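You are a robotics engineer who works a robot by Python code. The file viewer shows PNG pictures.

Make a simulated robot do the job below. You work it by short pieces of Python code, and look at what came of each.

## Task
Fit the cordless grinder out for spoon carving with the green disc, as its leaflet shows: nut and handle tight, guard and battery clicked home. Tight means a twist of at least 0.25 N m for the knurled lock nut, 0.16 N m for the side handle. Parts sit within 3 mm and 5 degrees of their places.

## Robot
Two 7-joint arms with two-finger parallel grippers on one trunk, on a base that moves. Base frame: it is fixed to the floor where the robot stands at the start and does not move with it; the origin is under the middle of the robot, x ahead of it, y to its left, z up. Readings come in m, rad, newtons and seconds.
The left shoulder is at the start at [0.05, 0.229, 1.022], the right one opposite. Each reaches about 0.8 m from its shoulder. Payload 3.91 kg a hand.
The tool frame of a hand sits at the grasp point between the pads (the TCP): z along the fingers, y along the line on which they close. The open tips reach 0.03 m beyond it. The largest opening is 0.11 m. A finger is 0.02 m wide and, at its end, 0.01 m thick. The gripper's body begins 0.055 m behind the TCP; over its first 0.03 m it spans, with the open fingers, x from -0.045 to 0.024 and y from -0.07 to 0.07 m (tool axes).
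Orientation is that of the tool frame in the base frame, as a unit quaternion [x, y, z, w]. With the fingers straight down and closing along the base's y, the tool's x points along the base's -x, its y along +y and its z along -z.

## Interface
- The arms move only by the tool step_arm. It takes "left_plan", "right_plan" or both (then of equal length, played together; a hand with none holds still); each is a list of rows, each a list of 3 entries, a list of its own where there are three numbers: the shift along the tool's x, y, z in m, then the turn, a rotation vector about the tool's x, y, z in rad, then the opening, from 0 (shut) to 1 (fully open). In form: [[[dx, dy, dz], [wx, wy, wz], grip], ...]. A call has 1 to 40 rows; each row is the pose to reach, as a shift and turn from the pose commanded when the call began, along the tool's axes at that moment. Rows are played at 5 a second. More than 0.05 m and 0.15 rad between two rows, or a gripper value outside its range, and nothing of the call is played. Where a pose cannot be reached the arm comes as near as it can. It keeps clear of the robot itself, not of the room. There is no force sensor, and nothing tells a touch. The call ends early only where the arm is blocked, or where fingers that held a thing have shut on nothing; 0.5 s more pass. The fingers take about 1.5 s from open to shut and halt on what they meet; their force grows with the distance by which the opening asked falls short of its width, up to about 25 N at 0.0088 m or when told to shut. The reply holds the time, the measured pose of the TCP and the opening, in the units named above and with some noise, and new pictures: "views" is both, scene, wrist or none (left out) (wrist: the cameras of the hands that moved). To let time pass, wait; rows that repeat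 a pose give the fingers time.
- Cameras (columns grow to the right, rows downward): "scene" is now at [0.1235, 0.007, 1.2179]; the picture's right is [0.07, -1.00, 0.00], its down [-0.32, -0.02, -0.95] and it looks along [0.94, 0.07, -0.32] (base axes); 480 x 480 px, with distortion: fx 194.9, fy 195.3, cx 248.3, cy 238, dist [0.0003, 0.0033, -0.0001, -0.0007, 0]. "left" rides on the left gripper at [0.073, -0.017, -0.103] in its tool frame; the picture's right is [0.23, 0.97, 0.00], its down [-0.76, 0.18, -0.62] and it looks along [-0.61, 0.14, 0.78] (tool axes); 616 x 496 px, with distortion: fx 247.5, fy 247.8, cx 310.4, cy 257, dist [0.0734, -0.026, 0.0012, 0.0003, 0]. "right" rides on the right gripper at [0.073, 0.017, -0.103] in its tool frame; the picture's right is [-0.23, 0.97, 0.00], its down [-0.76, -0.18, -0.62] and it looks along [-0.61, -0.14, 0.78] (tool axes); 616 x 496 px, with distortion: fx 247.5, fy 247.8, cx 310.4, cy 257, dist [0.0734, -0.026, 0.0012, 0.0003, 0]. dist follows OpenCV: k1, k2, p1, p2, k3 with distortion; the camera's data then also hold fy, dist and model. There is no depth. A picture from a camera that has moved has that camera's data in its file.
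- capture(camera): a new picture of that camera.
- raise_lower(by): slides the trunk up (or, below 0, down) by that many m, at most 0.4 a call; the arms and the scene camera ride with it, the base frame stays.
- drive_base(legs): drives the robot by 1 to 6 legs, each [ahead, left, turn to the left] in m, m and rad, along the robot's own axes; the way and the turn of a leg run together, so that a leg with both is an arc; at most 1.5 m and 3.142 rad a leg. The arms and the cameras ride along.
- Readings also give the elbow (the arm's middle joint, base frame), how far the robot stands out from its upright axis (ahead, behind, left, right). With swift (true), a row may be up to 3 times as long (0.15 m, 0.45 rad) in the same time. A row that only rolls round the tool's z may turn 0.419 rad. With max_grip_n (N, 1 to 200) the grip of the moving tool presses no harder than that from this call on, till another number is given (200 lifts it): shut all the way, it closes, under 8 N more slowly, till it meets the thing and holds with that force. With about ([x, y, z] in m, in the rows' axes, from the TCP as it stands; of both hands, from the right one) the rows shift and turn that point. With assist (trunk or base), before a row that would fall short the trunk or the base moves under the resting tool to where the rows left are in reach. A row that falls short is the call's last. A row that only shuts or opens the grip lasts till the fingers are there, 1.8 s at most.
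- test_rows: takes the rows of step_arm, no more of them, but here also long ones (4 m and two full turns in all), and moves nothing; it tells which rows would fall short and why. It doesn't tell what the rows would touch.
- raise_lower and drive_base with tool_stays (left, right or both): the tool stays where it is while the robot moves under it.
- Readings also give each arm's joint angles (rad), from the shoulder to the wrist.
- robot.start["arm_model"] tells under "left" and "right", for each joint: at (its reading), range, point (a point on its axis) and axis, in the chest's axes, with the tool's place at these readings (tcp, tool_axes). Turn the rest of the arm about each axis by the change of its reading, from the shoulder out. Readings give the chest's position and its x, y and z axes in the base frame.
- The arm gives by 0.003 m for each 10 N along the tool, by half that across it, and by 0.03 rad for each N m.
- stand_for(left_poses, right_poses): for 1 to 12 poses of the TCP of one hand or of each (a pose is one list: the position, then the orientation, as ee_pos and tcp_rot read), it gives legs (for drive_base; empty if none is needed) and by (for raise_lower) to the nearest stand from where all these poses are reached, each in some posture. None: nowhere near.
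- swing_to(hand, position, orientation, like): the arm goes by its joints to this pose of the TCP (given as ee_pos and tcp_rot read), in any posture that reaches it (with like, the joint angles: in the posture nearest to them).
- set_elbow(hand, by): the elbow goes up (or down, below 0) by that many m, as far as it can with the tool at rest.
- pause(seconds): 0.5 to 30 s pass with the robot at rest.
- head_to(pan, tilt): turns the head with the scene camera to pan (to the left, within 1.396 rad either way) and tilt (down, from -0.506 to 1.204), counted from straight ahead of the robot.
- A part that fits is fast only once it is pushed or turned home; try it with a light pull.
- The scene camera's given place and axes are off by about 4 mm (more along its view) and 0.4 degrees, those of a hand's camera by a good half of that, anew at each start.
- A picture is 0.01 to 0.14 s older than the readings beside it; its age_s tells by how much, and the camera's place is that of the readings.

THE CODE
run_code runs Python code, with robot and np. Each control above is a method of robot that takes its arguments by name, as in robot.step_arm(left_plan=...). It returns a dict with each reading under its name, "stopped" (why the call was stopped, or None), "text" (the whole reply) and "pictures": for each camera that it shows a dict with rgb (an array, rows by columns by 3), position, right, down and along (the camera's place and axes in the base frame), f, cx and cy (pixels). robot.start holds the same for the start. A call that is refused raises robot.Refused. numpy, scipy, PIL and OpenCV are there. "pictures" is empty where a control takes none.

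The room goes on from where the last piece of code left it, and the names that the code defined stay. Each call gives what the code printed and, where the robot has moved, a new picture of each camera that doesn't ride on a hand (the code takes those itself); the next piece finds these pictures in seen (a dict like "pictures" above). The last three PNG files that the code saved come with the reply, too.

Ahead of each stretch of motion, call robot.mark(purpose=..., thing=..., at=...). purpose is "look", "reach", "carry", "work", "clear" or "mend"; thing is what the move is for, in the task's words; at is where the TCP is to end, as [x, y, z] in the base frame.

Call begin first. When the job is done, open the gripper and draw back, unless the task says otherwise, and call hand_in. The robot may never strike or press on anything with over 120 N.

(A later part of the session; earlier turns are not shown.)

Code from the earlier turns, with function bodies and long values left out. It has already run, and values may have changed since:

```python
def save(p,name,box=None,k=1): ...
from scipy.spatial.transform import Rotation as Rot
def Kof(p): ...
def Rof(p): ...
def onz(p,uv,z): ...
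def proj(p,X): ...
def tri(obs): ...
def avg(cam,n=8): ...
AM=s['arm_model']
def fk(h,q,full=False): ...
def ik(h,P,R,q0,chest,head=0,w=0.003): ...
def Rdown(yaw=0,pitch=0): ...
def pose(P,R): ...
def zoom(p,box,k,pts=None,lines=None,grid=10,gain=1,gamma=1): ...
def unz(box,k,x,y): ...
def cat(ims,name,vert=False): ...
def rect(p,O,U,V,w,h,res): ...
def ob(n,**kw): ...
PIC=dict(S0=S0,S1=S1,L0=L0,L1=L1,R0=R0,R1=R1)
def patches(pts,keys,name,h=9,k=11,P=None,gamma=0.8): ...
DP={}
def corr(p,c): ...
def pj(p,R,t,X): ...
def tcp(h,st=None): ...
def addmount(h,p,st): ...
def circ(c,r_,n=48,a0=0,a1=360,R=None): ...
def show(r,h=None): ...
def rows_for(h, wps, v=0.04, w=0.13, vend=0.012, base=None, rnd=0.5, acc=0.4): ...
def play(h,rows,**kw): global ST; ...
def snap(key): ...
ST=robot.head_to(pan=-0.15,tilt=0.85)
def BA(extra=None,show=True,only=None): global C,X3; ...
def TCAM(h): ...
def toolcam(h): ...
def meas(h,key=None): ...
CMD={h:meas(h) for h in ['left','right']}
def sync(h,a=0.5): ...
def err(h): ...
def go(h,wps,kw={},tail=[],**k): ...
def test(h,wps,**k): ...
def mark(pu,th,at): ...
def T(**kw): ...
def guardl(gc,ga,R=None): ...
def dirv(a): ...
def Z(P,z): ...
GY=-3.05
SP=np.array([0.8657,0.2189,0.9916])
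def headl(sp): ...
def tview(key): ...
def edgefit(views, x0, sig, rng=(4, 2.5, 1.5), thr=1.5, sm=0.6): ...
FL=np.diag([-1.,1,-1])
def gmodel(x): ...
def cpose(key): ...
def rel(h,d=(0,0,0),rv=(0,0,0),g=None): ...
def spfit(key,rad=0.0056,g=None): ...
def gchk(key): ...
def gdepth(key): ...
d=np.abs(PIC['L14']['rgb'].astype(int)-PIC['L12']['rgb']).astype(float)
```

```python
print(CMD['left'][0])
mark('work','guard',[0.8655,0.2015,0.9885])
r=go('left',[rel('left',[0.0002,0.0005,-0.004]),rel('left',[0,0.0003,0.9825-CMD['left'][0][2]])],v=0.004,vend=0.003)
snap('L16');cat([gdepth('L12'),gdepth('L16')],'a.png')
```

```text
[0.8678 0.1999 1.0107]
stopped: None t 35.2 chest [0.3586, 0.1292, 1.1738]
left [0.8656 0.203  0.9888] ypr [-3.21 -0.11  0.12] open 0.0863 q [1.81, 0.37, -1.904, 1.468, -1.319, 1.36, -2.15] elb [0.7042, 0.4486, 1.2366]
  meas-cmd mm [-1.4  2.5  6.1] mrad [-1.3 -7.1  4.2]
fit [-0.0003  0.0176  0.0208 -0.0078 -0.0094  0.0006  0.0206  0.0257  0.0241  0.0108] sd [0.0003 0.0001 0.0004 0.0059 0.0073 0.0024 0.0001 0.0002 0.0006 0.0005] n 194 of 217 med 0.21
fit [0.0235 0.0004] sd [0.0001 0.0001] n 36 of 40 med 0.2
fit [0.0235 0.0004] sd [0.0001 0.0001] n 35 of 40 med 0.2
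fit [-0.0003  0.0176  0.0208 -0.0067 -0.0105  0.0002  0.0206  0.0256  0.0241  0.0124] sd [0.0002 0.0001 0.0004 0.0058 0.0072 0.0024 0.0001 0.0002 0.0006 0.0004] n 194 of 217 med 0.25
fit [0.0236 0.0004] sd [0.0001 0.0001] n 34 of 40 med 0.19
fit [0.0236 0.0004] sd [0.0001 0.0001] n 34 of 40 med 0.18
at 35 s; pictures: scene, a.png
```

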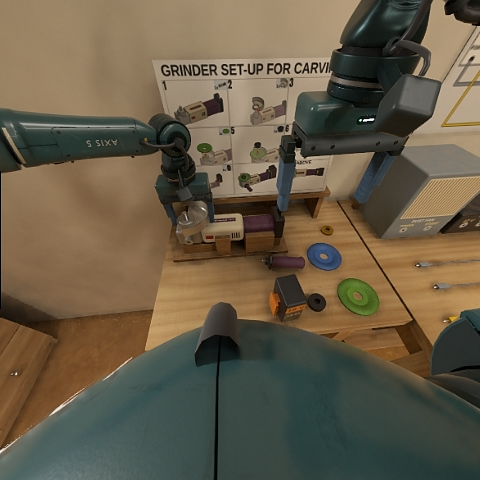

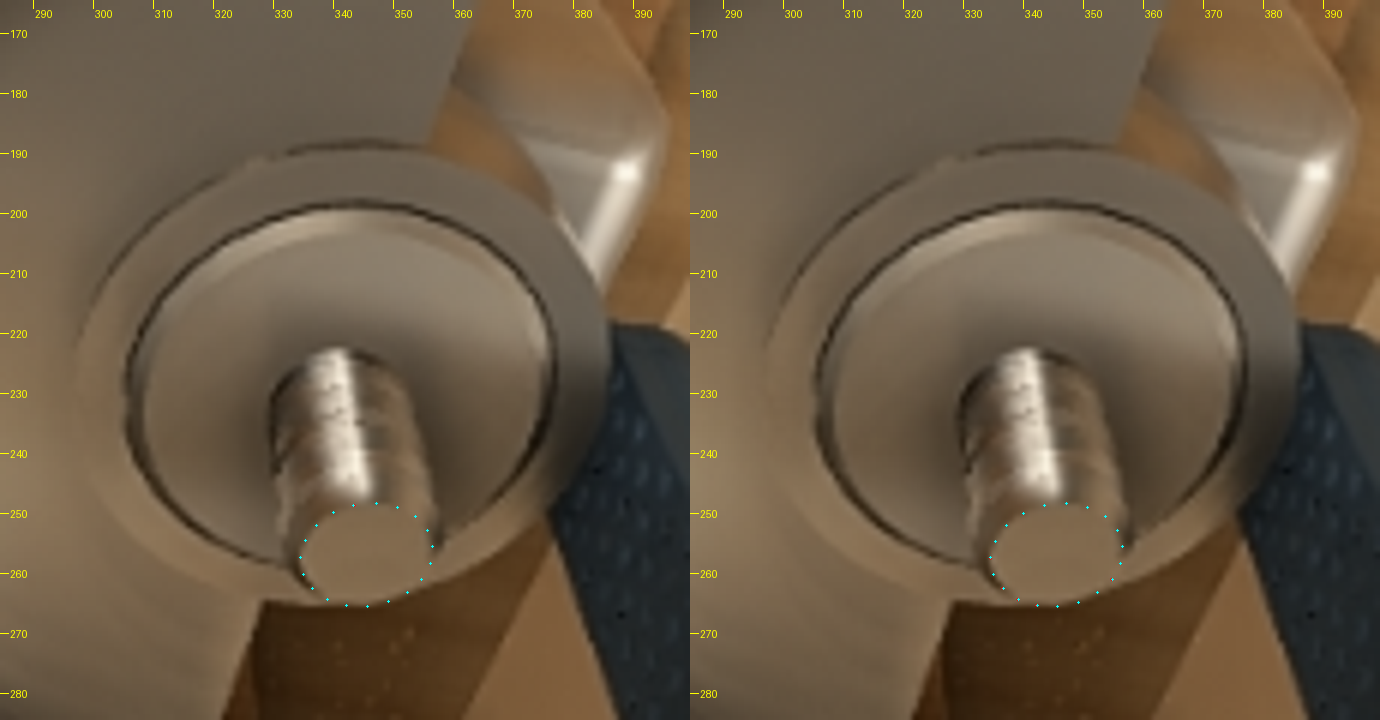

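```python
mark('work','guard',[0.8655,0.2015,0.9885])
r=go('left',[rel('left',[0,0,0.9928-CMD['left'][0][2]])],v=0.003,vend=0.002)
snap('L17');cat([gdepth('L16'),gdepth('L17')],'a.png')
print(np.abs(PIC['L17']['rgb'].astype(int)-PIC['L16']['rgb'])[80:200,100:300].mean(),np.abs(PIC['L14']['rgb'].astype(int)-PIC['L16']['rgb'])[80:200,100:300].mean())
fl=np.array([0.8671,-0.2121,0.847])
def flangel(b,R=None,h=0.008,h2=0.011):
    R=np.eye(3) if R is None else R
    return [circ(b,0.02,R=R),circ(b+R@[0,0,h],0.02,R=R),circ(b+R@[0,0,h2],0.011,R=R),circ(b+R@[0,0,h2],0.0075,R=R)]
ls=flangel(fl)
cat([zoom(C['L1'],(0,98,32,140),14,lines=ls),zoom(C['S1'],(390,322,424,350),18,lines=ls),zoom(C['R1'],(230,232,260,260),14,lines=ls)],'c.png')
for yaw in (0,30):
  test('right',[([0.82,-0.2,1.0],Rdown(0),0.55),(Z(fl,0.88),None,None),([0.84,-0.2,1.04],None,None),([0.84,0.05,1.06],Rdown(yaw),None),(Z(SP,1.06),None,None),(Z(SP,1.0),None,None)],v=.1)
```

```text
stopped: None t 36.4 chest [0.3598, 0.1281, 1.1735]
left [0.8652 0.2031 0.9888] ypr [-3.09  0.35  0.22] open 0.0863 q [1.813, 0.372, -1.901, 1.473, -1.316, 1.365, -2.149] elb [0.7014, 0.4471, 1.2363]
  meas-cmd mm [-2.   3.  -3.6] mrad [ 0.2 -0.6  5.2]
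fit [-0.0003  0.0176  0.0208 -0.0067 -0.0105  0.0002  0.0206  0.0256  0.0241  0.0124] sd [0.0002 0.0001 0.0004 0.0058 0.0072 0.0024 0.0001 0.0002 0.0006 0.0004] n 194 of 217 med 0.25
fit [0.0236 0.0004] sd [0.0001 0.0001] n 34 of 40 med 0.19
fit [0.0236 0.0004] sd [0.0001 0.0001] n 34 of 40 med 0.18
fit [-0.0001  0.0175  0.0205 -0.012  -0.0081  0.0033  0.0206  0.0257  0.0235  0.0112] sd [0.0003 0.0001 0.0004 0.0061 0.0079 0.0027 0.0001 0.0002 0.0006 0.0005] n 192 of 217 med 0.24
fit [0.0234 0.0005] sd [0.0001 0.0001] n 32 of 40 med 0.19
fit [0.0234 0.0005] sd [0.0001 0.0001] n 32 of 40 med 0.18
4.115555555555556 15.848513888888888
14 rows: right hand would fall short: row 11, 12, 13, 14 (row 11: the arm would meet the other arm; short by 0.062 m and 0.0 rad; no clear posture reaches the last pose from here; it does with the base 0.1 m ahead and 0.0 to the left; with assist the robot looks for a place from which the rows are in reach)
15 rows: right hand would fall short: row 12, 13, 14, 15 (row 12: the arm would meet the other arm; short by 0.053 m and 0.0 rad; no clear posture reaches the last pose from here; it does with the base 0.1 m ahead and 0.0 to the left; with assist the robot looks for a place from which the rows are in reach)
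at 36 s; pictures: scene, a.png, c.png
```

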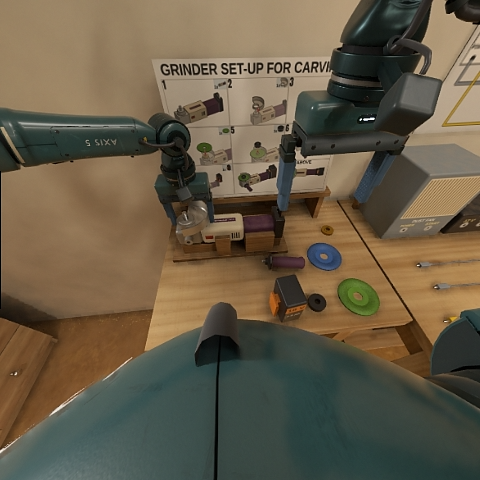

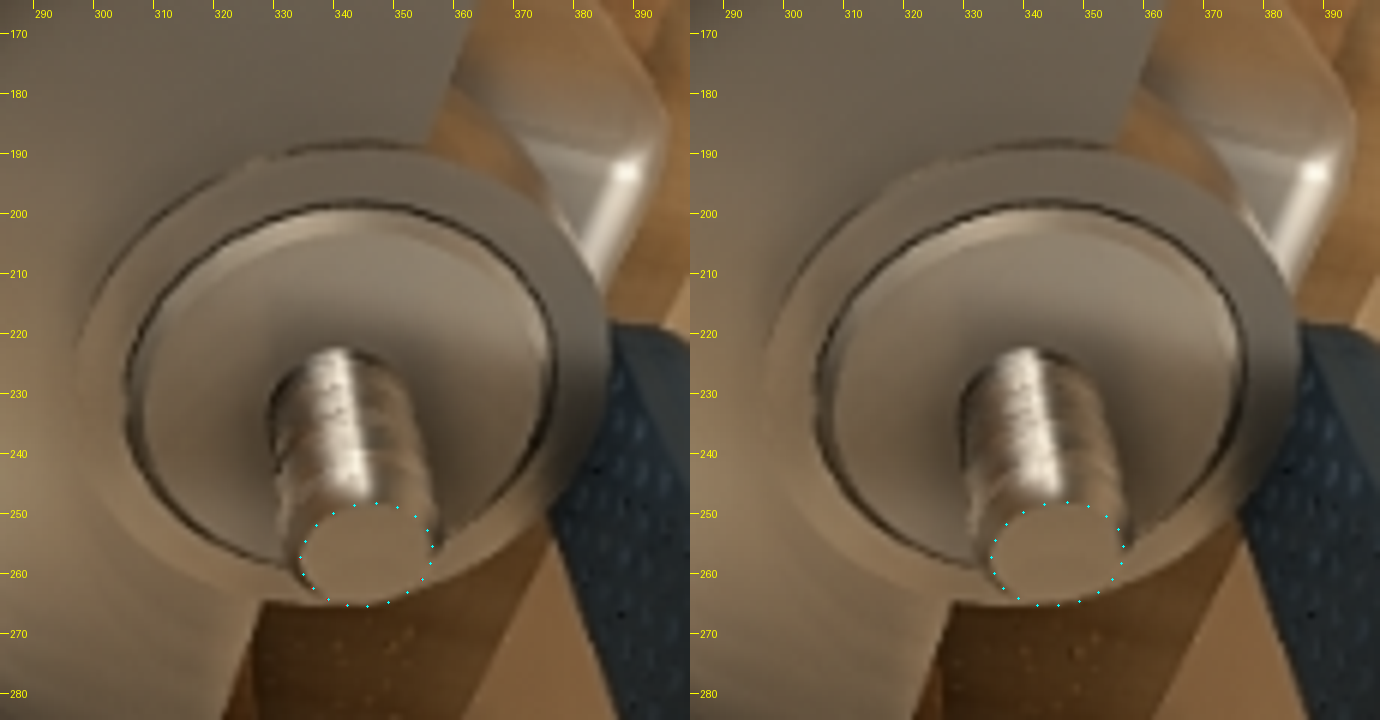

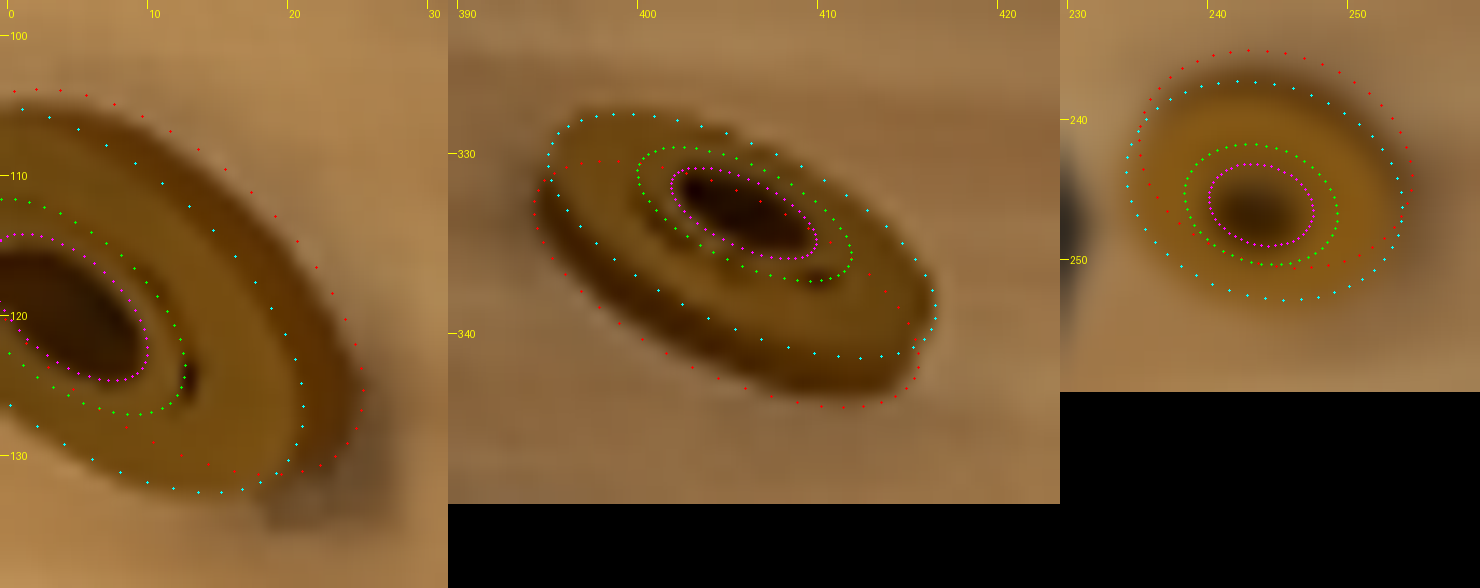

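```python
def Rhor(head,down=0,roll=0):
    R=np.array([[0,0,1.],[0,-1,0],[1,0,0]])  # x up, z ahead
    return (Rot.from_euler('z',head,degrees=True)*Rot.from_euler('y',down,degrees=True)).as_matrix()@R@Rot.from_euler('z',roll,degrees=True).as_matrix()
chest=np.array(ST['chest position']);HO=X3['hole'];AX=dirv(GY)
park=(np.array([0.77,0.37,1.01]),Rhor(-52,15),0.5)
up=rel('left',[0,0,0.055],g=0.93)
test('left',[up,park],v=.1,w=.3)
for ro in (-110,0,110):
    print(ro,ik('left',HO-AX*0.095,Rhor(GY,0,ro),np.array([0.3,0.6,-0.9,2.0,0,1,0]),chest,-0.012))
test('left',[up,park,(HO-AX*0.15+[0,0.02,0.01],Rhor(GY,0,0),None),(HO-AX*0.095,Rhor(GY,0,-100),None),(None,Rhor(GY,0,0),None),(None,Rhor(GY,0,110),None)],v=.1,w=.3)
q=np.array(ST['right_joint angles'])
for P,y in [(Z(fl,0.88),0),(Z(SP,1.06),0),(Z(SP,1.0),0),(Z(SP,1.0),90),(Z(SP,1.0),-90),([0.639,-0.194,0.878],0),([0.639,-0.194,0.878],90),([0.645,-0.085,0.878],0)]:
    print(P,y,ik('right',P,Rdown(y),q,chest,-0.012))
```

```text
12 rows: every row is in reach
-110 (array([-0.6796, -0.286 , -0.3091,  2.2293, -0.8464, -0.0396, -0.7877]), np.float64(0.00010068770152141208))
0 (array([-0.3635,  0.311 , -0.6844,  2.2289, -1.3599, -0.719 , -1.8522]), np.float64(0.00013534469835562007))
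110 (array([-0.1172,  0.5243, -0.9498,  2.2293,  1.8613,  1.0279, -0.528 ]), np.float64(0.00014146172082380769))
33 rows: left hand would fall short: row 13, 14, 15, 25, 33 (row 13: joint 3, 7 at its end (1 is at the shoulder); short by 0.029 m and 4.73 rad; another posture of the arm reaches the last pose; with assist the robot looks for a place from which the rows are in reach)
[ 0.8671 -0.2121  0.88  ] 0 (array([ 1.6442,  0.8852, -2.0206,  1.444 , -1.4689,  1.1879, -2.625 ]), np.float64(6.484174107416925e-05))
[0.8657 0.2189 1.06  ] 0 (array([ 1.8608, -0.1777, -1.8029,  0.919 , -1.1727,  1.5269, -2.0993]), np.float64(0.00016014073899657058))
[0.8657 0.2189 1.    ] 0 (array([ 1.7634, -0.1715, -1.8528,  0.9601, -1.2319,  1.4287, -2.0733]), np.float64(0.00014608091993229016))
[0.8657 0.2189 1.    ] 90 (array([ 1.7388, -0.0091, -1.7492,  1.4951, -1.5707,  1.3646, -3.002 ]), np.float64(0.1081012431571925))
[0.8657 0.2189 1.    ] -90 (array([ 1.827 , -0.194 , -1.9719,  0.9594, -1.0975,  1.3658, -0.5306]), np.float64(0.00010074155347541306))
[0.639, -0.194, 0.878] 0 (array([ 1.7166,  1.4623, -2.1656,  2.3543, -1.888 ,  1.2461, -2.2139]), np.float64(8.51943037922994e-05))
[0.639, -0.194, 0.878] 90 (array([ 1.9023,  0.9838, -2.5656,  2.4916, -2.1791,  1.136 , -3.002 ]), np.float64(0.0885770996410616))
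[0.645, -0.085, 0.878] 0 (array([ 1.6361,  1.0197, -2.1   ,  2.3916, -1.9063,  1.2285, -1.7324]), np.float64(8.367279851160114e-05))
at 36 s; pictures: scene
```

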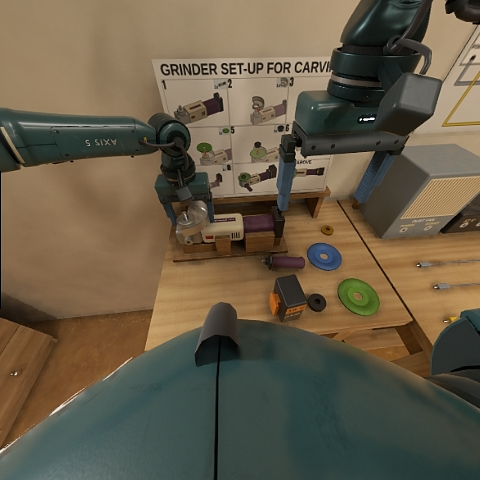

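```python
def postures(h,P,R,chest,n=60,seed=0):
    rs=np.random.RandomState(seed);lo,hi=np.array(AM[h]['range']).T;out=[]
    for i in range(n):
        q,e=ik(h,P,R,rs.uniform(lo,hi),chest,-0.012,w=0.001)
        if e<5e-4: out.append(np.r_[q,fk(h,q,True)[2][3]+chest])
    out=np.array(out);return out[np.lexsort((out[:,0],out[:,5]>0))] if len(out) else out
with np.printoptions(precision=2):
    print(postures('left',HO-AX*0.095,Rhor(GY),chest,40))
    print(postures('left',park[0],park[1],chest,40))
    print(postures('left',HO-AX*0.095,Rhor(GY),chest-[0.12,0,0],40))
```

```text
[[-0.72 -0.4  -0.26  2.23  1.28 -0.1   1.39  0.24  0.23  0.95]
 [-0.69 -0.33 -0.29  2.23  0.49 -0.03  2.22  0.24  0.25  0.94]
 [-0.69 -0.31 -0.3   2.23 -0.28 -0.03  3.    0.24  0.26  0.93]
 [-0.68 -0.3  -0.3   2.23 -0.56 -0.03 -3.    0.24  0.26  0.93]
 [-0.68 -0.3  -0.3   2.23 -0.56 -0.03 -3.    0.24  0.26  0.93]
 [-0.68 -0.27 -0.31  2.23 -1.02 -0.05 -2.53  0.24  0.27  0.93]
 [-0.67 -0.25 -0.33  2.23 -1.2  -0.07 -2.34  0.24  0.27  0.93]
 [-0.65 -0.2  -0.35  2.23 -1.34 -0.12 -2.18  0.24  0.29  0.92]
 [-0.4   0.27 -0.65  2.23 -1.37 -0.67 -1.87  0.31  0.43  0.89]
 [-0.26  0.42 -0.8   2.23 -1.33 -0.86 -1.81  0.35  0.47  0.89]
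 [-0.12  0.52 -0.95  2.23 -1.28 -1.03 -1.75  0.39  0.5   0.9 ]
 [-0.1   0.54 -0.97  2.23 -1.27 -1.05 -1.74  0.39  0.5   0.9 ]
 [-0.07  0.55 -1.    2.23 -1.27 -1.07 -1.73  0.4   0.5   0.9 ]
 [ 0.17  0.65 -1.25  2.23 -1.19 -1.29 -1.65  0.46  0.53  0.92]
 [ 0.53  0.68 -1.63  2.23 -1.08 -1.56 -1.53  0.54  0.54  0.95]
 [ 0.55  0.68 -1.65  2.23 -1.07 -1.57 -1.52  0.54  0.54  0.96]
 [ 0.59  0.68 -1.69  2.23 -1.05 -1.6  -1.5   0.55  0.54  0.96]
 [ 1.14  0.47 -2.27  2.23 -0.74 -2.01 -1.17  0.66  0.48  1.04]
 [ 1.14  0.47 -2.27  2.23 -0.74 -2.01 -1.17  0.66  0.48  1.04]
 [-0.71 -0.37 -0.27  2.23 -2.    0.06 -1.59  0.24  0.24  0.94]
 [-0.69 -0.32 -0.29  2.23 -2.86  0.03 -0.71  0.24  0.25  0.94]
 [-0.39  0.28 -0.66  2.23  1.77  0.68  1.28  0.31  0.43  0.89]
 [-0.21  0.46 -0.85  2.23  1.83  0.93  1.36  0.36  0.48  0.89]
 [ 0.05  0.61 -1.13  2.23  1.91  1.19  1.45  0.43  0.52  0.91]
 [ 0.33  0.68 -1.42  2.23  2.    1.41  1.54  0.49  0.54  0.93]
 [ 0.42  0.68 -1.51  2.23  2.03  1.47  1.57  0.51  0.54  0.94]
 [ 0.44  0.69 -1.54  2.23  2.03  1.49  1.58  0.52  0.54  0.95]]
[[-0.72  2.57 -0.35  2.2  -1.57 -1.15  0.07  0.59  0.53  1.35]
 [-0.69  1.43  0.33  2.2   2.67 -0.3   1.65  0.4   0.66  1.13]
 [-0.64  2.37 -0.29  2.2  -1.68 -0.94  0.08  0.55  0.58  1.34]
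 [-0.58  2.24 -0.26  2.2  -1.77 -0.8   0.11  0.53  0.6   1.32]
 [-0.46  1.23  0.22  2.2   2.16 -0.44  2.09  0.38  0.65  1.08]
 [-0.33  0.98  0.24  2.2   1.85 -0.68  2.31  0.37  0.62  1.01]
 [ 0.27  1.63 -0.74  2.2  -2.86 -0.28  0.97  0.42  0.67  1.18]
 [ 0.31 -0.19  0.78  2.2   1.12 -2.01  2.2   0.52  0.31  0.89]
 [ 0.31 -0.19  0.78  2.2   1.12 -2.01  2.2   0.52  0.31  0.89]
 [ 0.31 -0.19  0.78  2.2   1.12 -2.01  2.2   0.52  0.31  0.89]
 [ 2.04 -0.09  2.45  2.2  -1.18 -1.92  0.21  0.69  0.34  1.3 ]
 [-1.15  1.51  0.74  2.2  -0.11  0.27 -1.81  0.41  0.67  1.16]
 [-0.67  1.42  0.31  2.2  -0.51  0.3  -1.45  0.4   0.66  1.13]
 [-0.54  2.14 -0.24  2.2   1.31  0.7  -3.    0.51  0.62  1.3 ]
 [-0.41  1.15  0.22  2.2  -1.11  0.51 -0.95  0.38  0.64  1.05]
 [-0.2   1.72 -0.32  2.2   0.62  0.32 -2.48  0.44  0.66  1.21]
 [-0.09  0.43  0.41  2.2  -1.63  1.27 -0.76  0.4   0.49  0.89]
 [-0.07  0.37  0.43  2.2  -1.65  1.33 -0.76  0.41  0.48  0.89]
 [ 0.31 -0.19  0.78  2.2  -2.02  2.01 -0.94  0.52  0.31  0.89]
 [ 0.31 -0.19  0.78  2.2  -2.02  2.01 -0.94  0.52  0.31  0.89]
 [ 0.34  1.63 -0.81  2.2   0.26  0.28 -2.15  0.42  0.67  1.18]
 [ 0.47  1.62 -0.92  2.2   0.22  0.27 -2.11  0.42  0.67  1.18]
 [ 0.72  1.62 -1.17  2.2   0.16  0.27 -2.06  0.42  0.67  1.18]
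 [ 0.81  1.61 -1.26  2.2   0.14  0.27 -2.05  0.42  0.67  1.17]
 [ 0.85  1.61 -1.3   2.2   0.14  0.27 -2.04  0.42  0.67  1.17]
 [ 1.    1.61 -1.45  2.2   0.11  0.27 -2.01  0.42  0.67  1.17]
 [ 1.05  1.61 -1.5   2.2   0.1   0.27 -2.01  0.42  0.67  1.17]
 [ 1.98 -0.16  2.39  2.2   2.02  2.01 -2.89  0.7   0.32  1.28]
 [ 2.16  1.65 -2.57  2.2  -0.2   0.27 -1.74  0.41  0.67  1.15]]
[[-0.25 -0.4  -0.12  1.97  0.08 -0.19  2.64  0.24  0.23  0.89]
 [-0.24 -0.34 -0.16  1.97 -0.23 -0.19  3.    0.24  0.25  0.89]
 [-0.23 -0.28 -0.2   1.97 -0.46 -0.21 -3.    0.24  0.27  0.88]
 [-0.21 -0.21 -0.25  1.97 -0.69 -0.25 -2.72  0.25  0.29  0.87]
 [-0.19 -0.14 -0.29  1.97 -0.82 -0.3  -2.54  0.25  0.31  0.87]
 [-0.18 -0.1  -0.32  1.97 -0.89 -0.34 -2.43  0.25  0.32  0.87]
 [ 0.02  0.28 -0.65  1.97 -1.05 -0.71 -1.94  0.31  0.43  0.87]
 [ 0.15  0.42 -0.82  1.97 -1.02 -0.88 -1.8   0.35  0.47  0.89]
 [ 0.16  0.43 -0.83  1.97 -1.02 -0.89 -1.79  0.35  0.47  0.89]
 [ 0.29  0.51 -0.99  1.97 -0.98 -1.01 -1.69  0.38  0.49  0.91]
 [ 0.47  0.59 -1.21  1.97 -0.92 -1.16 -1.58  0.42  0.51  0.94]
 [ 0.84  0.64 -1.64  1.97 -0.79 -1.39 -1.36  0.48  0.53  1.  ]
 [ 0.87  0.64 -1.67  1.97 -0.77 -1.41 -1.34  0.49  0.53  1.  ]
 [ 0.88  0.64 -1.69  1.97 -0.77 -1.42 -1.34  0.49  0.53  1.01]
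 [ 1.26  0.52 -2.13  1.97 -0.56 -1.63 -1.07  0.55  0.5   1.08]
 [ 1.59  0.21 -2.57  1.97 -0.2  -1.8  -0.64  0.6   0.41  1.16]
 [ 0.14  0.41 -0.8   1.97  2.12  0.86  1.33  0.34  0.47  0.89]
 [ 0.17  0.43 -0.84  1.97  2.13  0.89  1.36  0.35  0.47  0.89]
 [ 0.18  0.44 -0.86  1.97  2.13  0.91  1.37  0.35  0.48  0.89]
 [ 0.58  0.62 -1.33  1.97  2.26  1.23  1.63  0.44  0.52  0.96]
 [ 0.7   0.64 -1.47  1.97  2.3   1.31  1.7   0.46  0.53  0.97]
 [ 0.72  0.64 -1.49  1.97  2.31  1.32  1.71  0.46  0.53  0.98]]
at 36 s; pictures: none, as the robot has not moved
```

```python
mark('clear','guard',park[0])
r=go('left',[rel('left',[0,0,-0.002])],tail=[0.93])
up=rel('left',[0,0,0.055])
r=go('left',[up,(up[0]+[-0.04,0.07,0.0],Rdown(25),0.85),park],v=0.035)
sync('left',1);sync('right',1)
mark('reach','brass flange',Z(fl,0.879))
r=go('right',[([0.83,-0.2,1.0],Rdown(-10),0.55),(Z(fl,0.92),None,None)])
snap('L18');snap('R18');snap('S18')
zoom(C['L18'],(0,0,616,400),2.4,lines=[list(X3.values())],grid=50).save('a.png')
zoom(C['R18'],(0,0,616,400),2.4,lines=flangel(fl)+[list(X3.values())],grid=50).save('b.png')
save(C['S18'],'c.png',(250,70,350,200),9)
```

```text
stopped: None t 37.2 chest [0.3593, 0.1283, 1.1738]
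left [0.8657 0.2029 0.9891] ypr [-3.09  0.35  0.22] open 0.1024 q [1.812, 0.37, -1.901, 1.47, -1.316, 1.367, -2.149] elb [0.7012, 0.4477, 1.2365]
  meas-cmd mm [-2.3  2.1 -1.5] mrad [ 1.  -0.3  5.1]
stopped: None t 42.9 chest [0.3603, 0.127, 1.1721]
left [0.7675 0.3717 1.0078] ypr [127.67  75.32  -0.23] open 0.0565 q [1.518, 1.625, -1.962, 2.199, 0.054, 0.279, -1.979] elb [0.4179, 0.6654, 1.1642]
  meas-cmd mm [-2.6  2.  -3. ] mrad [-4.6 -5.7 -1.3]
stopped: None t 45.8 chest [0.3603, 0.127, 1.1722]
right [ 0.8677 -0.2112  0.9206] ypr [-9.64  0.01  0.11] open 0.0615 q [1.682, 0.916, -1.937, 1.473, -1.468, 1.302, -2.454] elb [0.6081, -0.3382, 1.1861]
  meas-cmd mm [1.1 0.9 1.2] mrad [3.7 0.9 6.4]
at 46 s; pictures: scene, a.png, b.png, c.png
```

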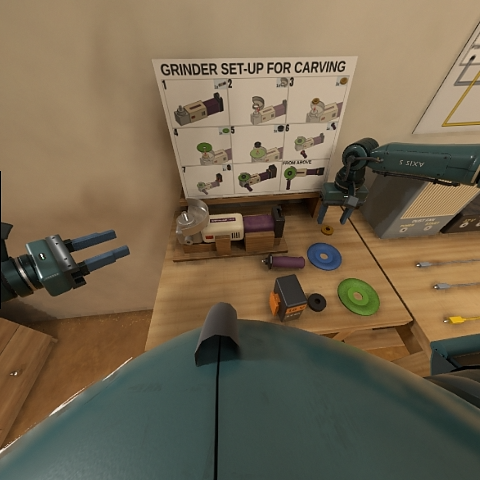

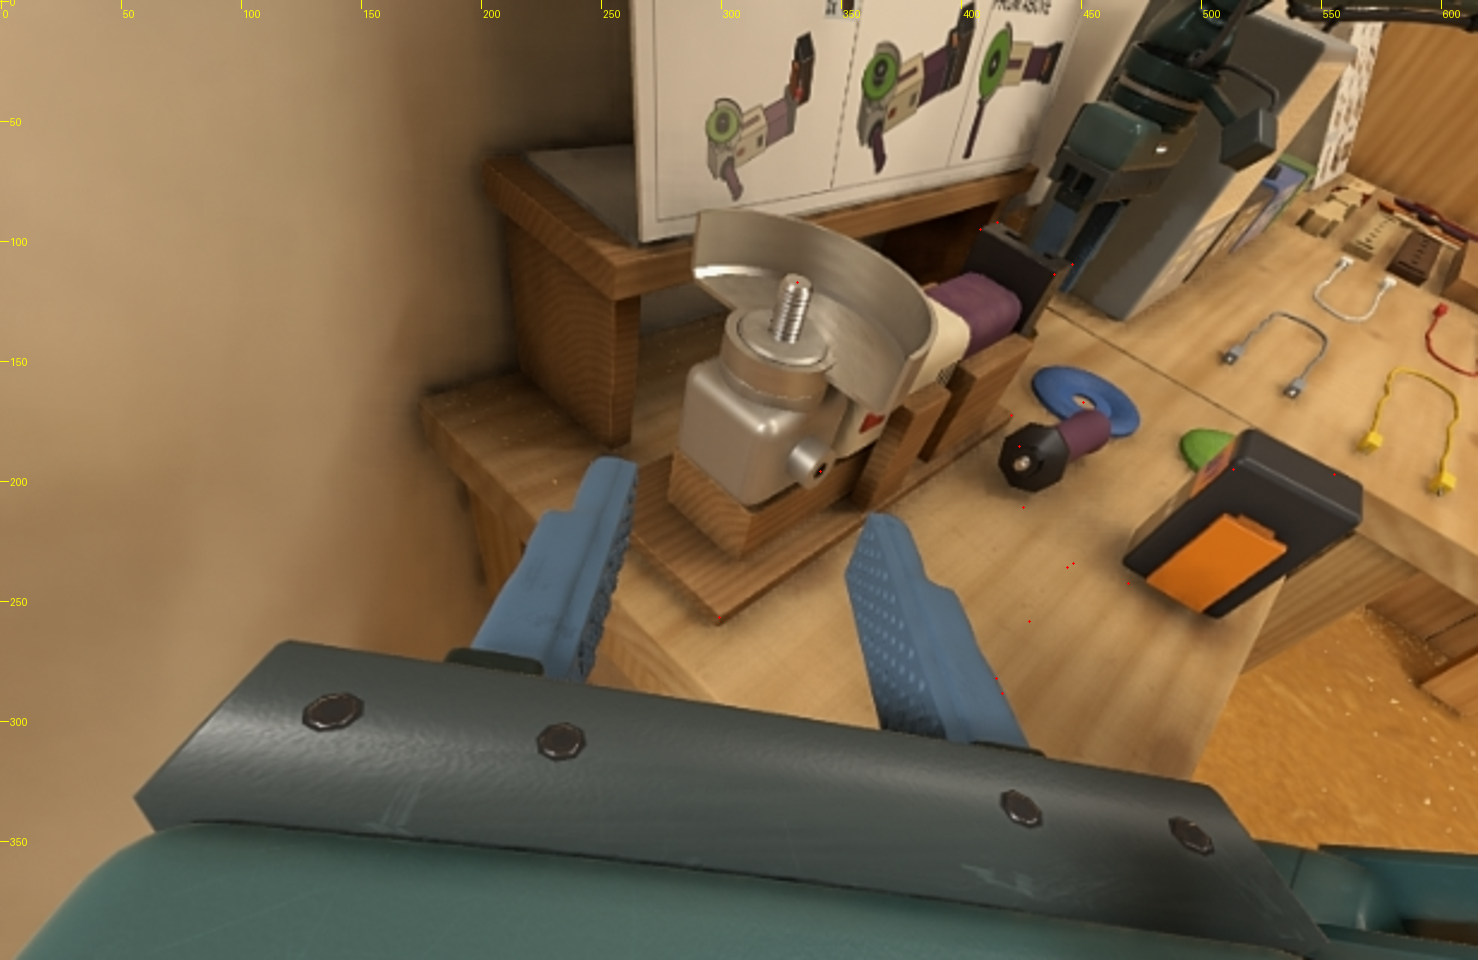

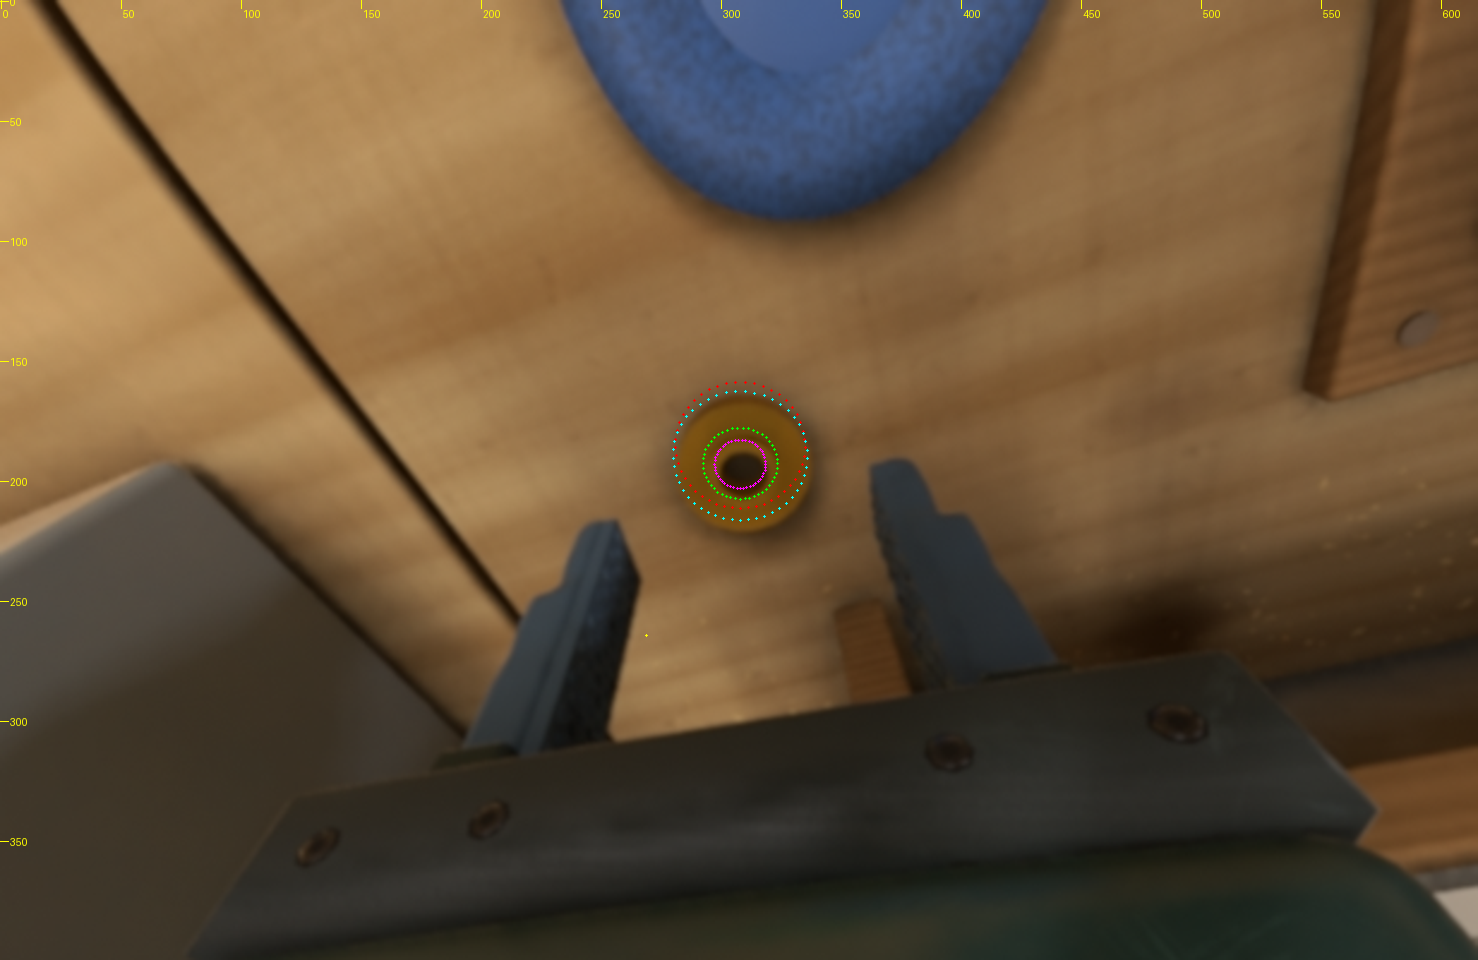

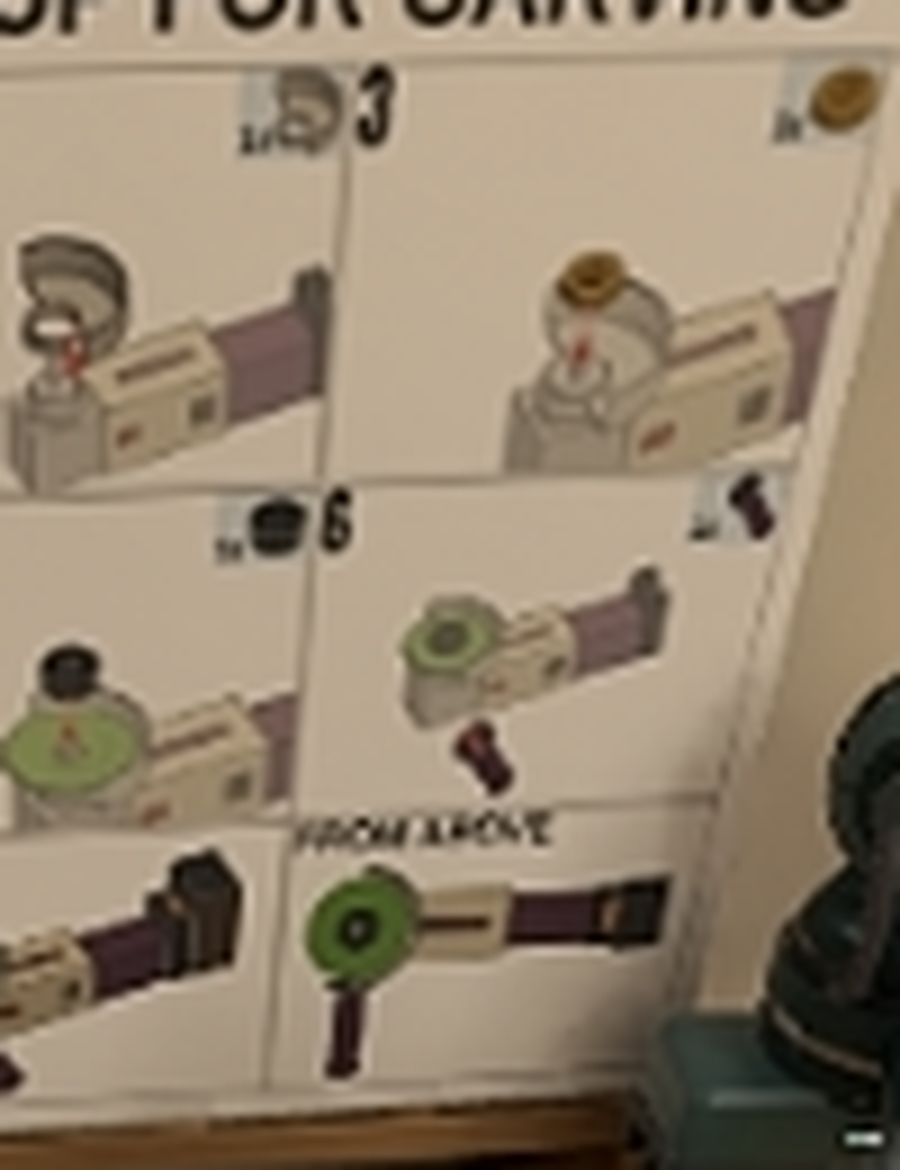

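```python
ob('fl',R3=(243.5,246.3),S1=(406,332.7),L1=(3.3,120),R18=(309.3,197.3))
ob('sptop',L18=(331.5,116.5));ob('hole',L18=(341,195.5));ob('crL',L18=(298.5,257.5))
sh=T(S1=(401.5,282),S2=(331,191),L18=(432,69))
patches(dict(sh=sh,sp=X3['sptop'],hole=X3['hole'],crL=X3['crL'],sFL=X3['sFL'],fl=[0.869,-0.2121,0.859]),['S1','S2','L18','R1','R18'],'a.png')
Pr,Rr=meas('right')
def box(P,R,lo,hi,n=12):
    o=[]
    for ax in range(3):
        for a in (0,1):
            for b in (0,1):
                v=np.zeros((n,3));v[:,ax]=np.linspace(lo[ax],hi[ax],n);i,j=[k for k in range(3) if k!=ax];v[:,i]=(lo,hi)[a][i];v[:,j]=(lo,hi)[b][j];o.append(v)
    return P+np.concatenate(o)@R.T
ls=[box(Pr,Rr,[-.045,-.054,-.085],[.024,.054,-.055]),box(Pr,Rr,[.06,0,-.13],[.1,.04,-.09])]
Pl,Rl=meas('left')
cat([zoom(C['L18'],(400,0,560,130),5,lines=ls),zoom(C['S18'],(0,210,140,310),5,lines=[box(Pl,Rl,[-.045,-.054,-.085],[.024,.054,-.055])])],'b.png')
```

```text
[ 0.925  -0.215   0.9639] [1.3, 0.4, 1.4]
at 46 s; pictures: a.png, b.png
```

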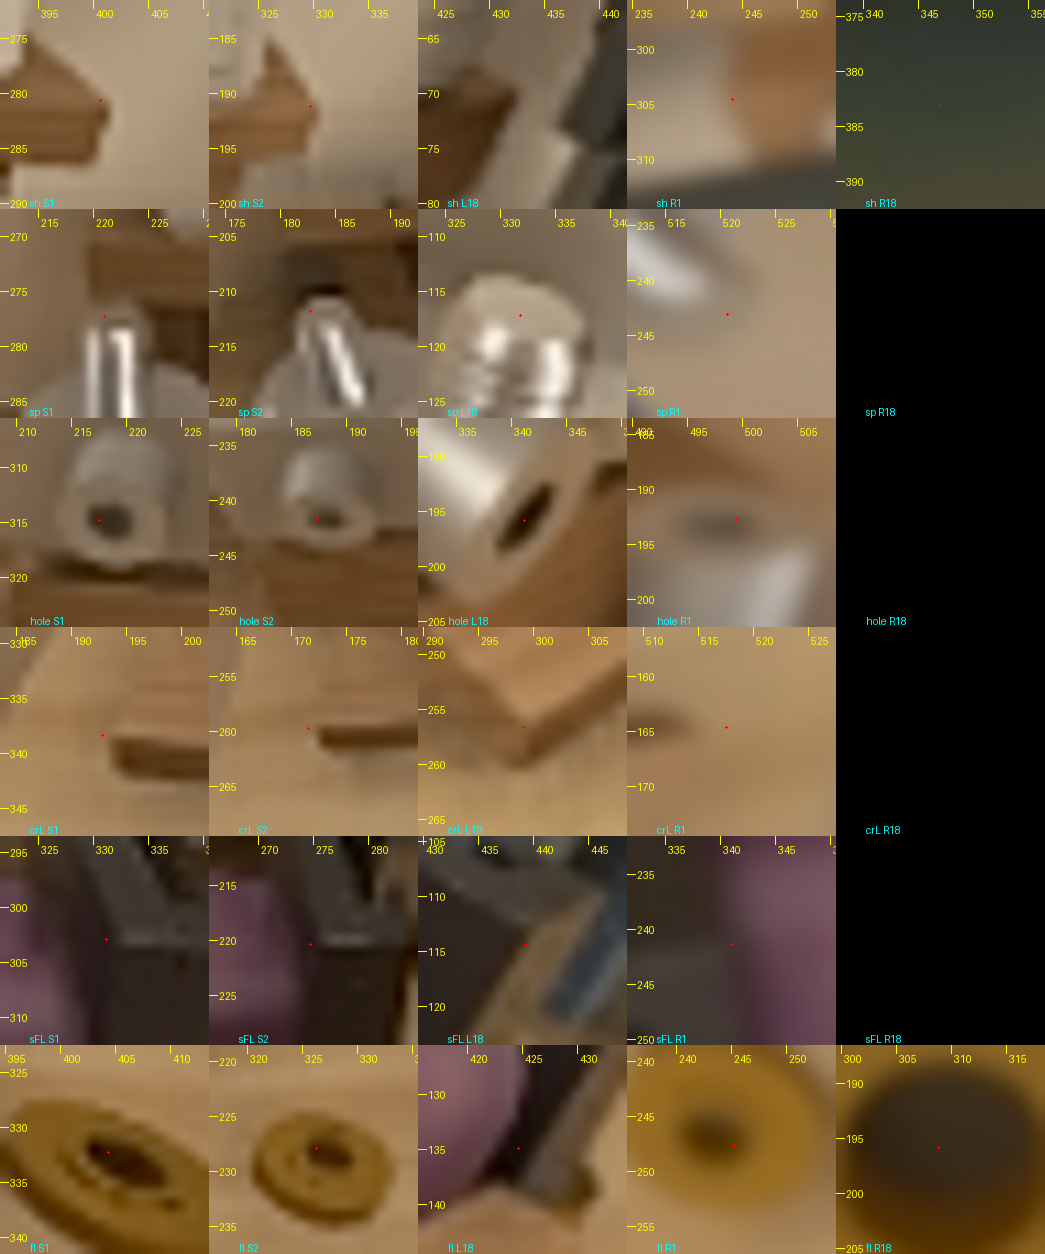

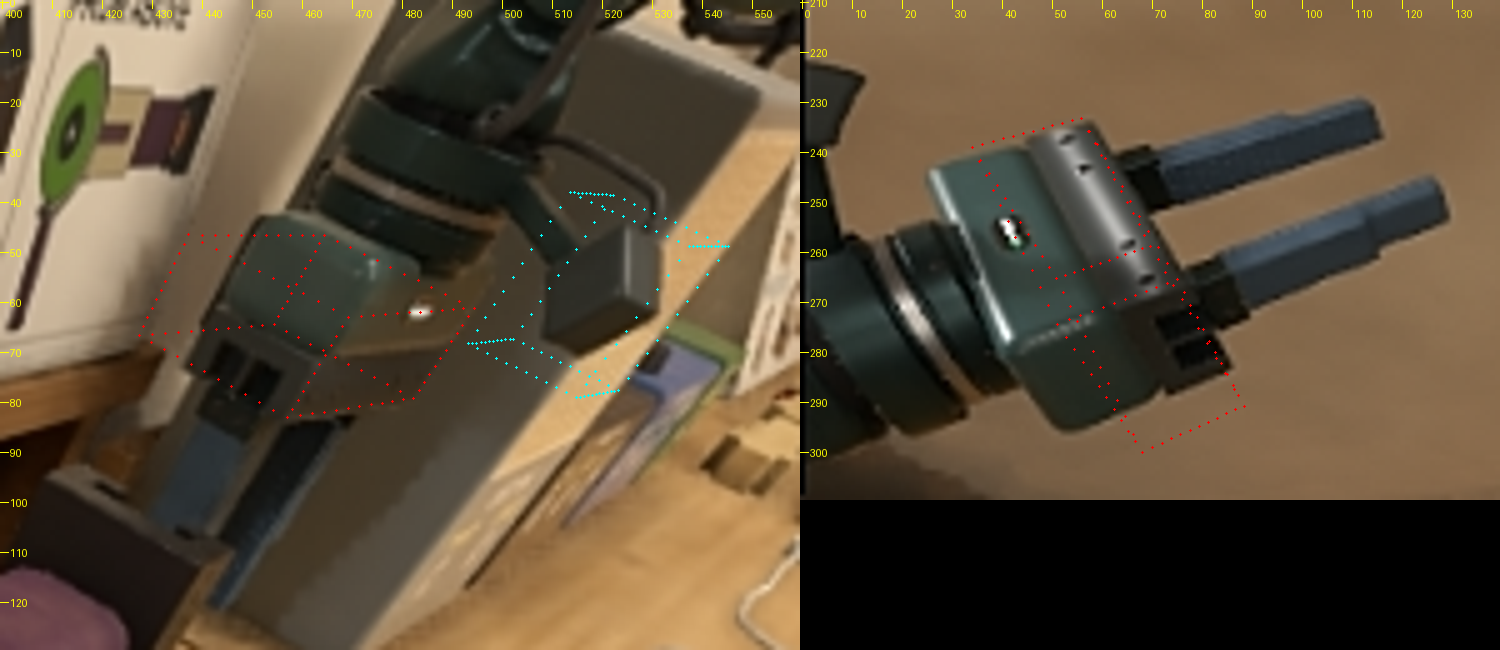

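```python
ob('sh',S1=(401.5,281.8),S2=(330.6,191.5),L18=(432.7,69.8),R1=(243.5,304.5))
ob('sptop',L18=(331.2,116.3));ob('hole',L18=(341.2,195.6));ob('crL',L18=(299.3,257))
BA(only=['sh','fl','sptop','hole','crL','green','tR','tL'])
print(DP['R18']*1000,DP['L18']*1000)
fl=Z(X3['fl'],0.848)
zoom(C['R18'],(265,150,355,240),10,lines=flangel(fl),gamma=.7).save('a.png')
print(onz(C['R18'],(348,252),0.848),onz(C['R18'],(369,249),0.848))
```

```text
S [-2.4 -0.2  0.7  0.8 -0.8 -1.5] +- [1.1 1.2 0.9 2.3 1.8 1.7]
L [-0.5  0.1 -0.   0.3  0.3  3.9] +- [0.4 0.4 0.5 1.3 1.4 1.4]
R [-1.6 -0.7 -0.3 -2.3  7.7 -0.8] +- [0.4 0.4 0.6 1.6 1.7 1.4]
sh [ 0.9239 -0.2132  0.965 ] S1:0.8 S2:0.1 L18:0.2 R1:0.6
fl [ 0.8682 -0.2121  0.8602] R3:0.5 S1:0.0 L1:0.1 R18:0.2
sptop [0.8666 0.2191 0.9919] S1:0.1 L1:0.2 R1:1.2 S2:0.3 L2:0.3 L8:0.3 L9:0.1 L18:0.3
hole [0.8242 0.2212 0.9241] S1:0.4 L1:0.1 R1:0.4 S0:0.0 S2:0.3 L3:0.3 L2:0.1 L18:0.0
crL [0.8207 0.2806 0.8585] S0:0.3 S1:0.2 L1:0.4 R1:1.0 S2:0.5 L3:0.2 L2:0.4 L8:0.3 L18:0.3
green [ 0.6398 -0.1939  0.8491] S0:0.2 L0:0.5 R0:0.4 R1:0.4 S2:0.3 R3:0.1
tR [ 0.5643 -0.2934  0.847 ] S0:0.2 L0:0.5 R0:0.3 R1:0.1 S2:0.3 R3:0.1
tL [0.5957 0.3226 0.8481] S0:0.2 L0:0.2 R0:0.0
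[-0.3239 -0.6045 -0.129   0.4766 -0.2575 -0.0609] [ 0.0713  0.0479  0.3461 -0.1753 -0.2896 -0.0605]
[ 0.935  -0.2026  0.848 ] [ 0.939  -0.1846  0.848 ]
at 46 s; pictures: a.png
```

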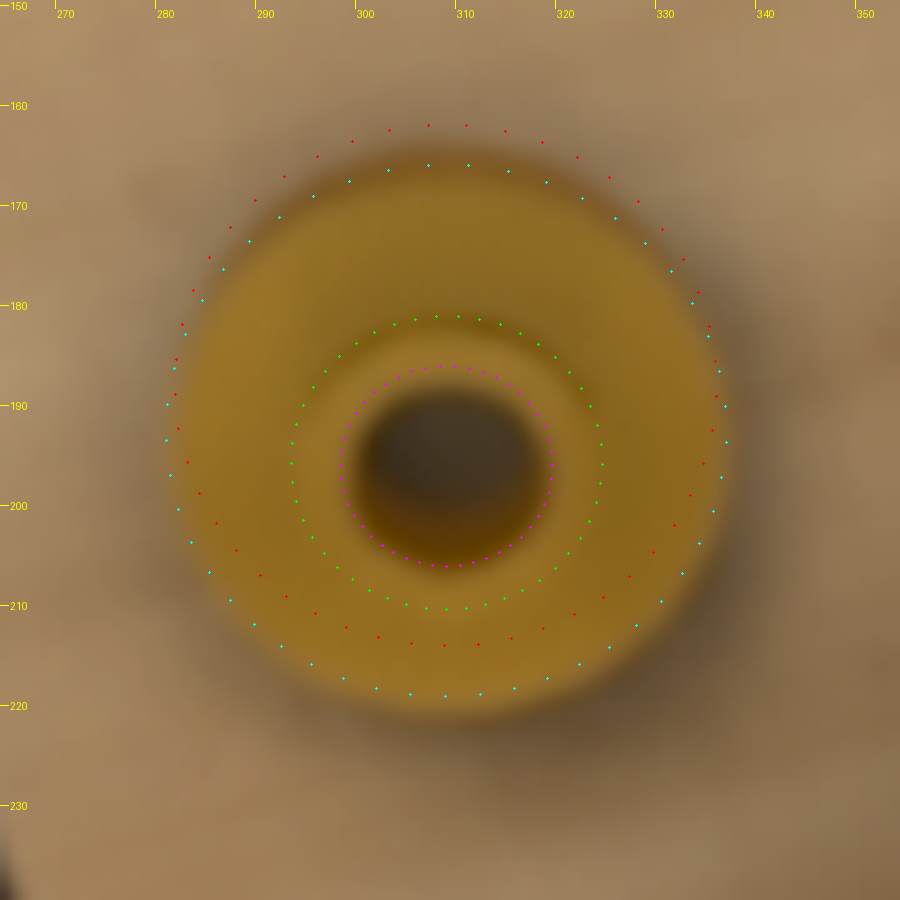

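```python
sync('right',0.8)
fl=np.array([0.8692,-0.2121,0.848])
mark('reach','brass flange',[0.868,-0.2121,0.880])
r=go('right',[([0.868,-0.2121,0.908],Rdown(-4),None),([0.868,-0.2121,0.8805],None,None)],v=0.015)
snap('R19');print(meas('right')[0])
zoom(C['R19'],(220,150,400,280),7,lines=flangel(fl),gamma=.7).save('a.png')
```

```text
stopped: None t 47.1 chest [0.3601, 0.1271, 1.1723]
right [ 0.8683 -0.2125  0.8802] ypr [-4.47  0.11 -0.12] open 0.0617 q [1.6, 0.894, -1.948, 1.436, -1.503, 1.225, -2.55] elb [0.6144, -0.3346, 1.1716]
  meas-cmd mm [ 0.1 -0.7  0.1] mrad [-1.8  0.8 -7. ]
[ 0.8681 -0.2128  0.8806]
at 47 s; pictures: scene, a.png
```

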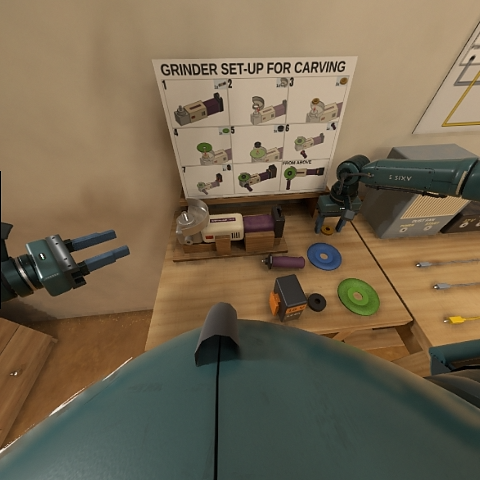

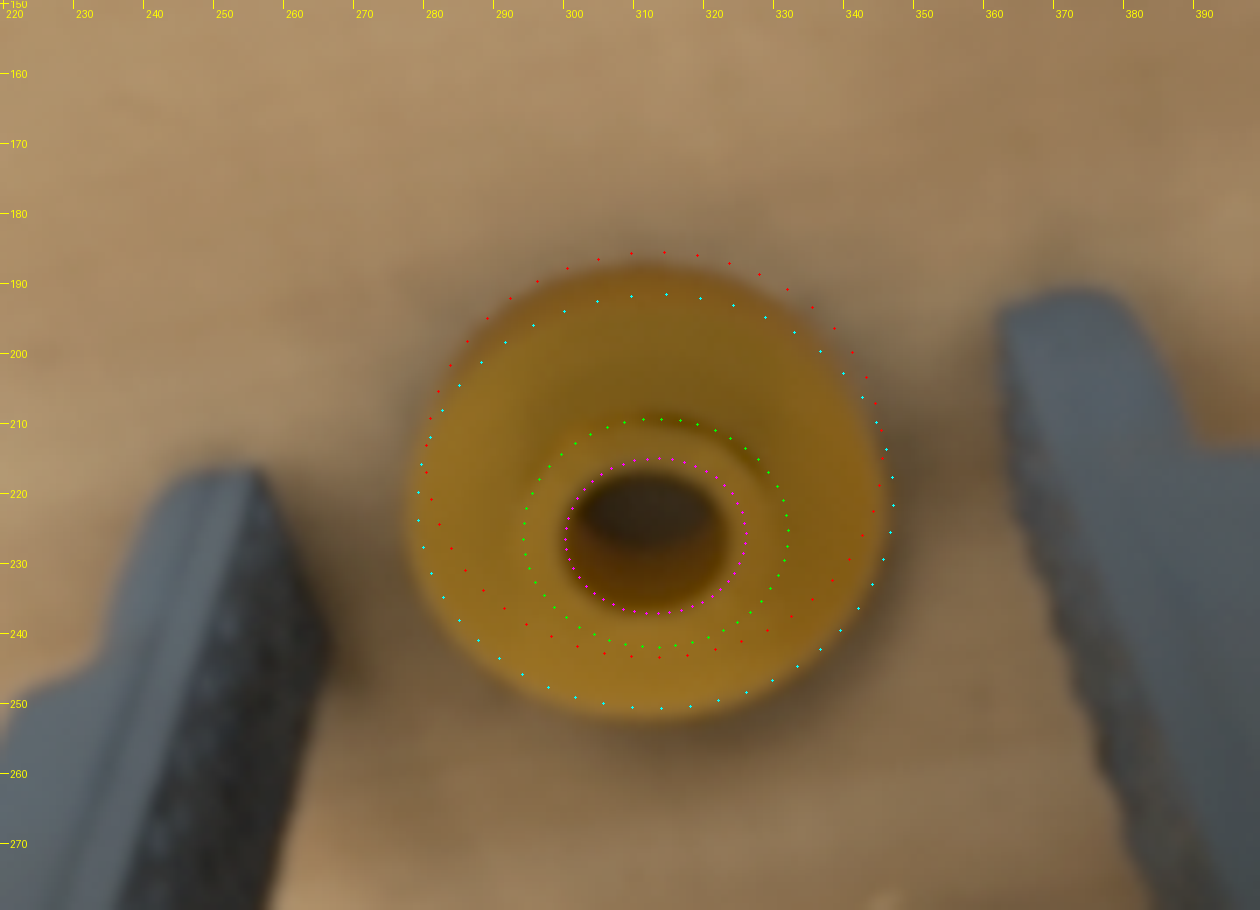

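```python
r=go('right',[],tail=[0.0],kw=dict(max_grip_n=7))
snap('R20')
def fmodel(x):
    R=FL@Rot.from_rotvec([x[3],x[4],0]).as_matrix();c=x[:3]
    return [circ(c,0.02,20,135,225,R=R),circ(c+R@[0,0,x[5]],0.02,30,-65,65,R=R),circ(c+R@[0,0,x[5]],0.02,20,135,225,R=R),circ(c+R@[0,0,x[6]],x[7],30,R=R)]
xf=edgefit([(tview('R20'),fmodel)],[-0.0018,0,0.0325,0,0,.008,.0115,.007],[.002,.001,.0007,.005,.005,.001,.001,.0003],thr=1)
zoom(tview('R20'),(220,150,400,280),7,lines=fmodel(xf),gamma=.7).save('a.png')
SP=X3['sptop'].copy()
Rp=Rdown(-4);tp=SP-Rp@Z(xf,0)
w=[([0.860,-0.212,0.93],None,None),([0.835,-0.16,1.04],None,None),([0.835,0.05,1.055],None,None),(Z(tp,1.055),None,None),(Z(tp,1.031),None,None)]
test('right',w)
```

```text
stopped: None t 49.1 chest [0.3601, 0.1271, 1.1722]
right [ 0.868  -0.2124  0.8801] ypr [-4.36 -0.11  0.  ] open 0.0397 q [1.599, 0.895, -1.946, 1.438, -1.503, 1.223, -2.55] elb [0.6129, -0.336, 1.1709]
  meas-cmd mm [-0.6 -0.7 -0.4] mrad [ 0.6 -1.  -5.4]
fit [-0.0015 -0.0001  0.0321  0.0007 -0.0009  0.008   0.01    0.007 ] sd [0.0003 0.0001 0.0007 0.0046 0.0049 0.0003 0.0003 0.0001] n 89 of 100 med 0.09
17 rows: every row is in reach
at 49 s; pictures: scene, a.png
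```

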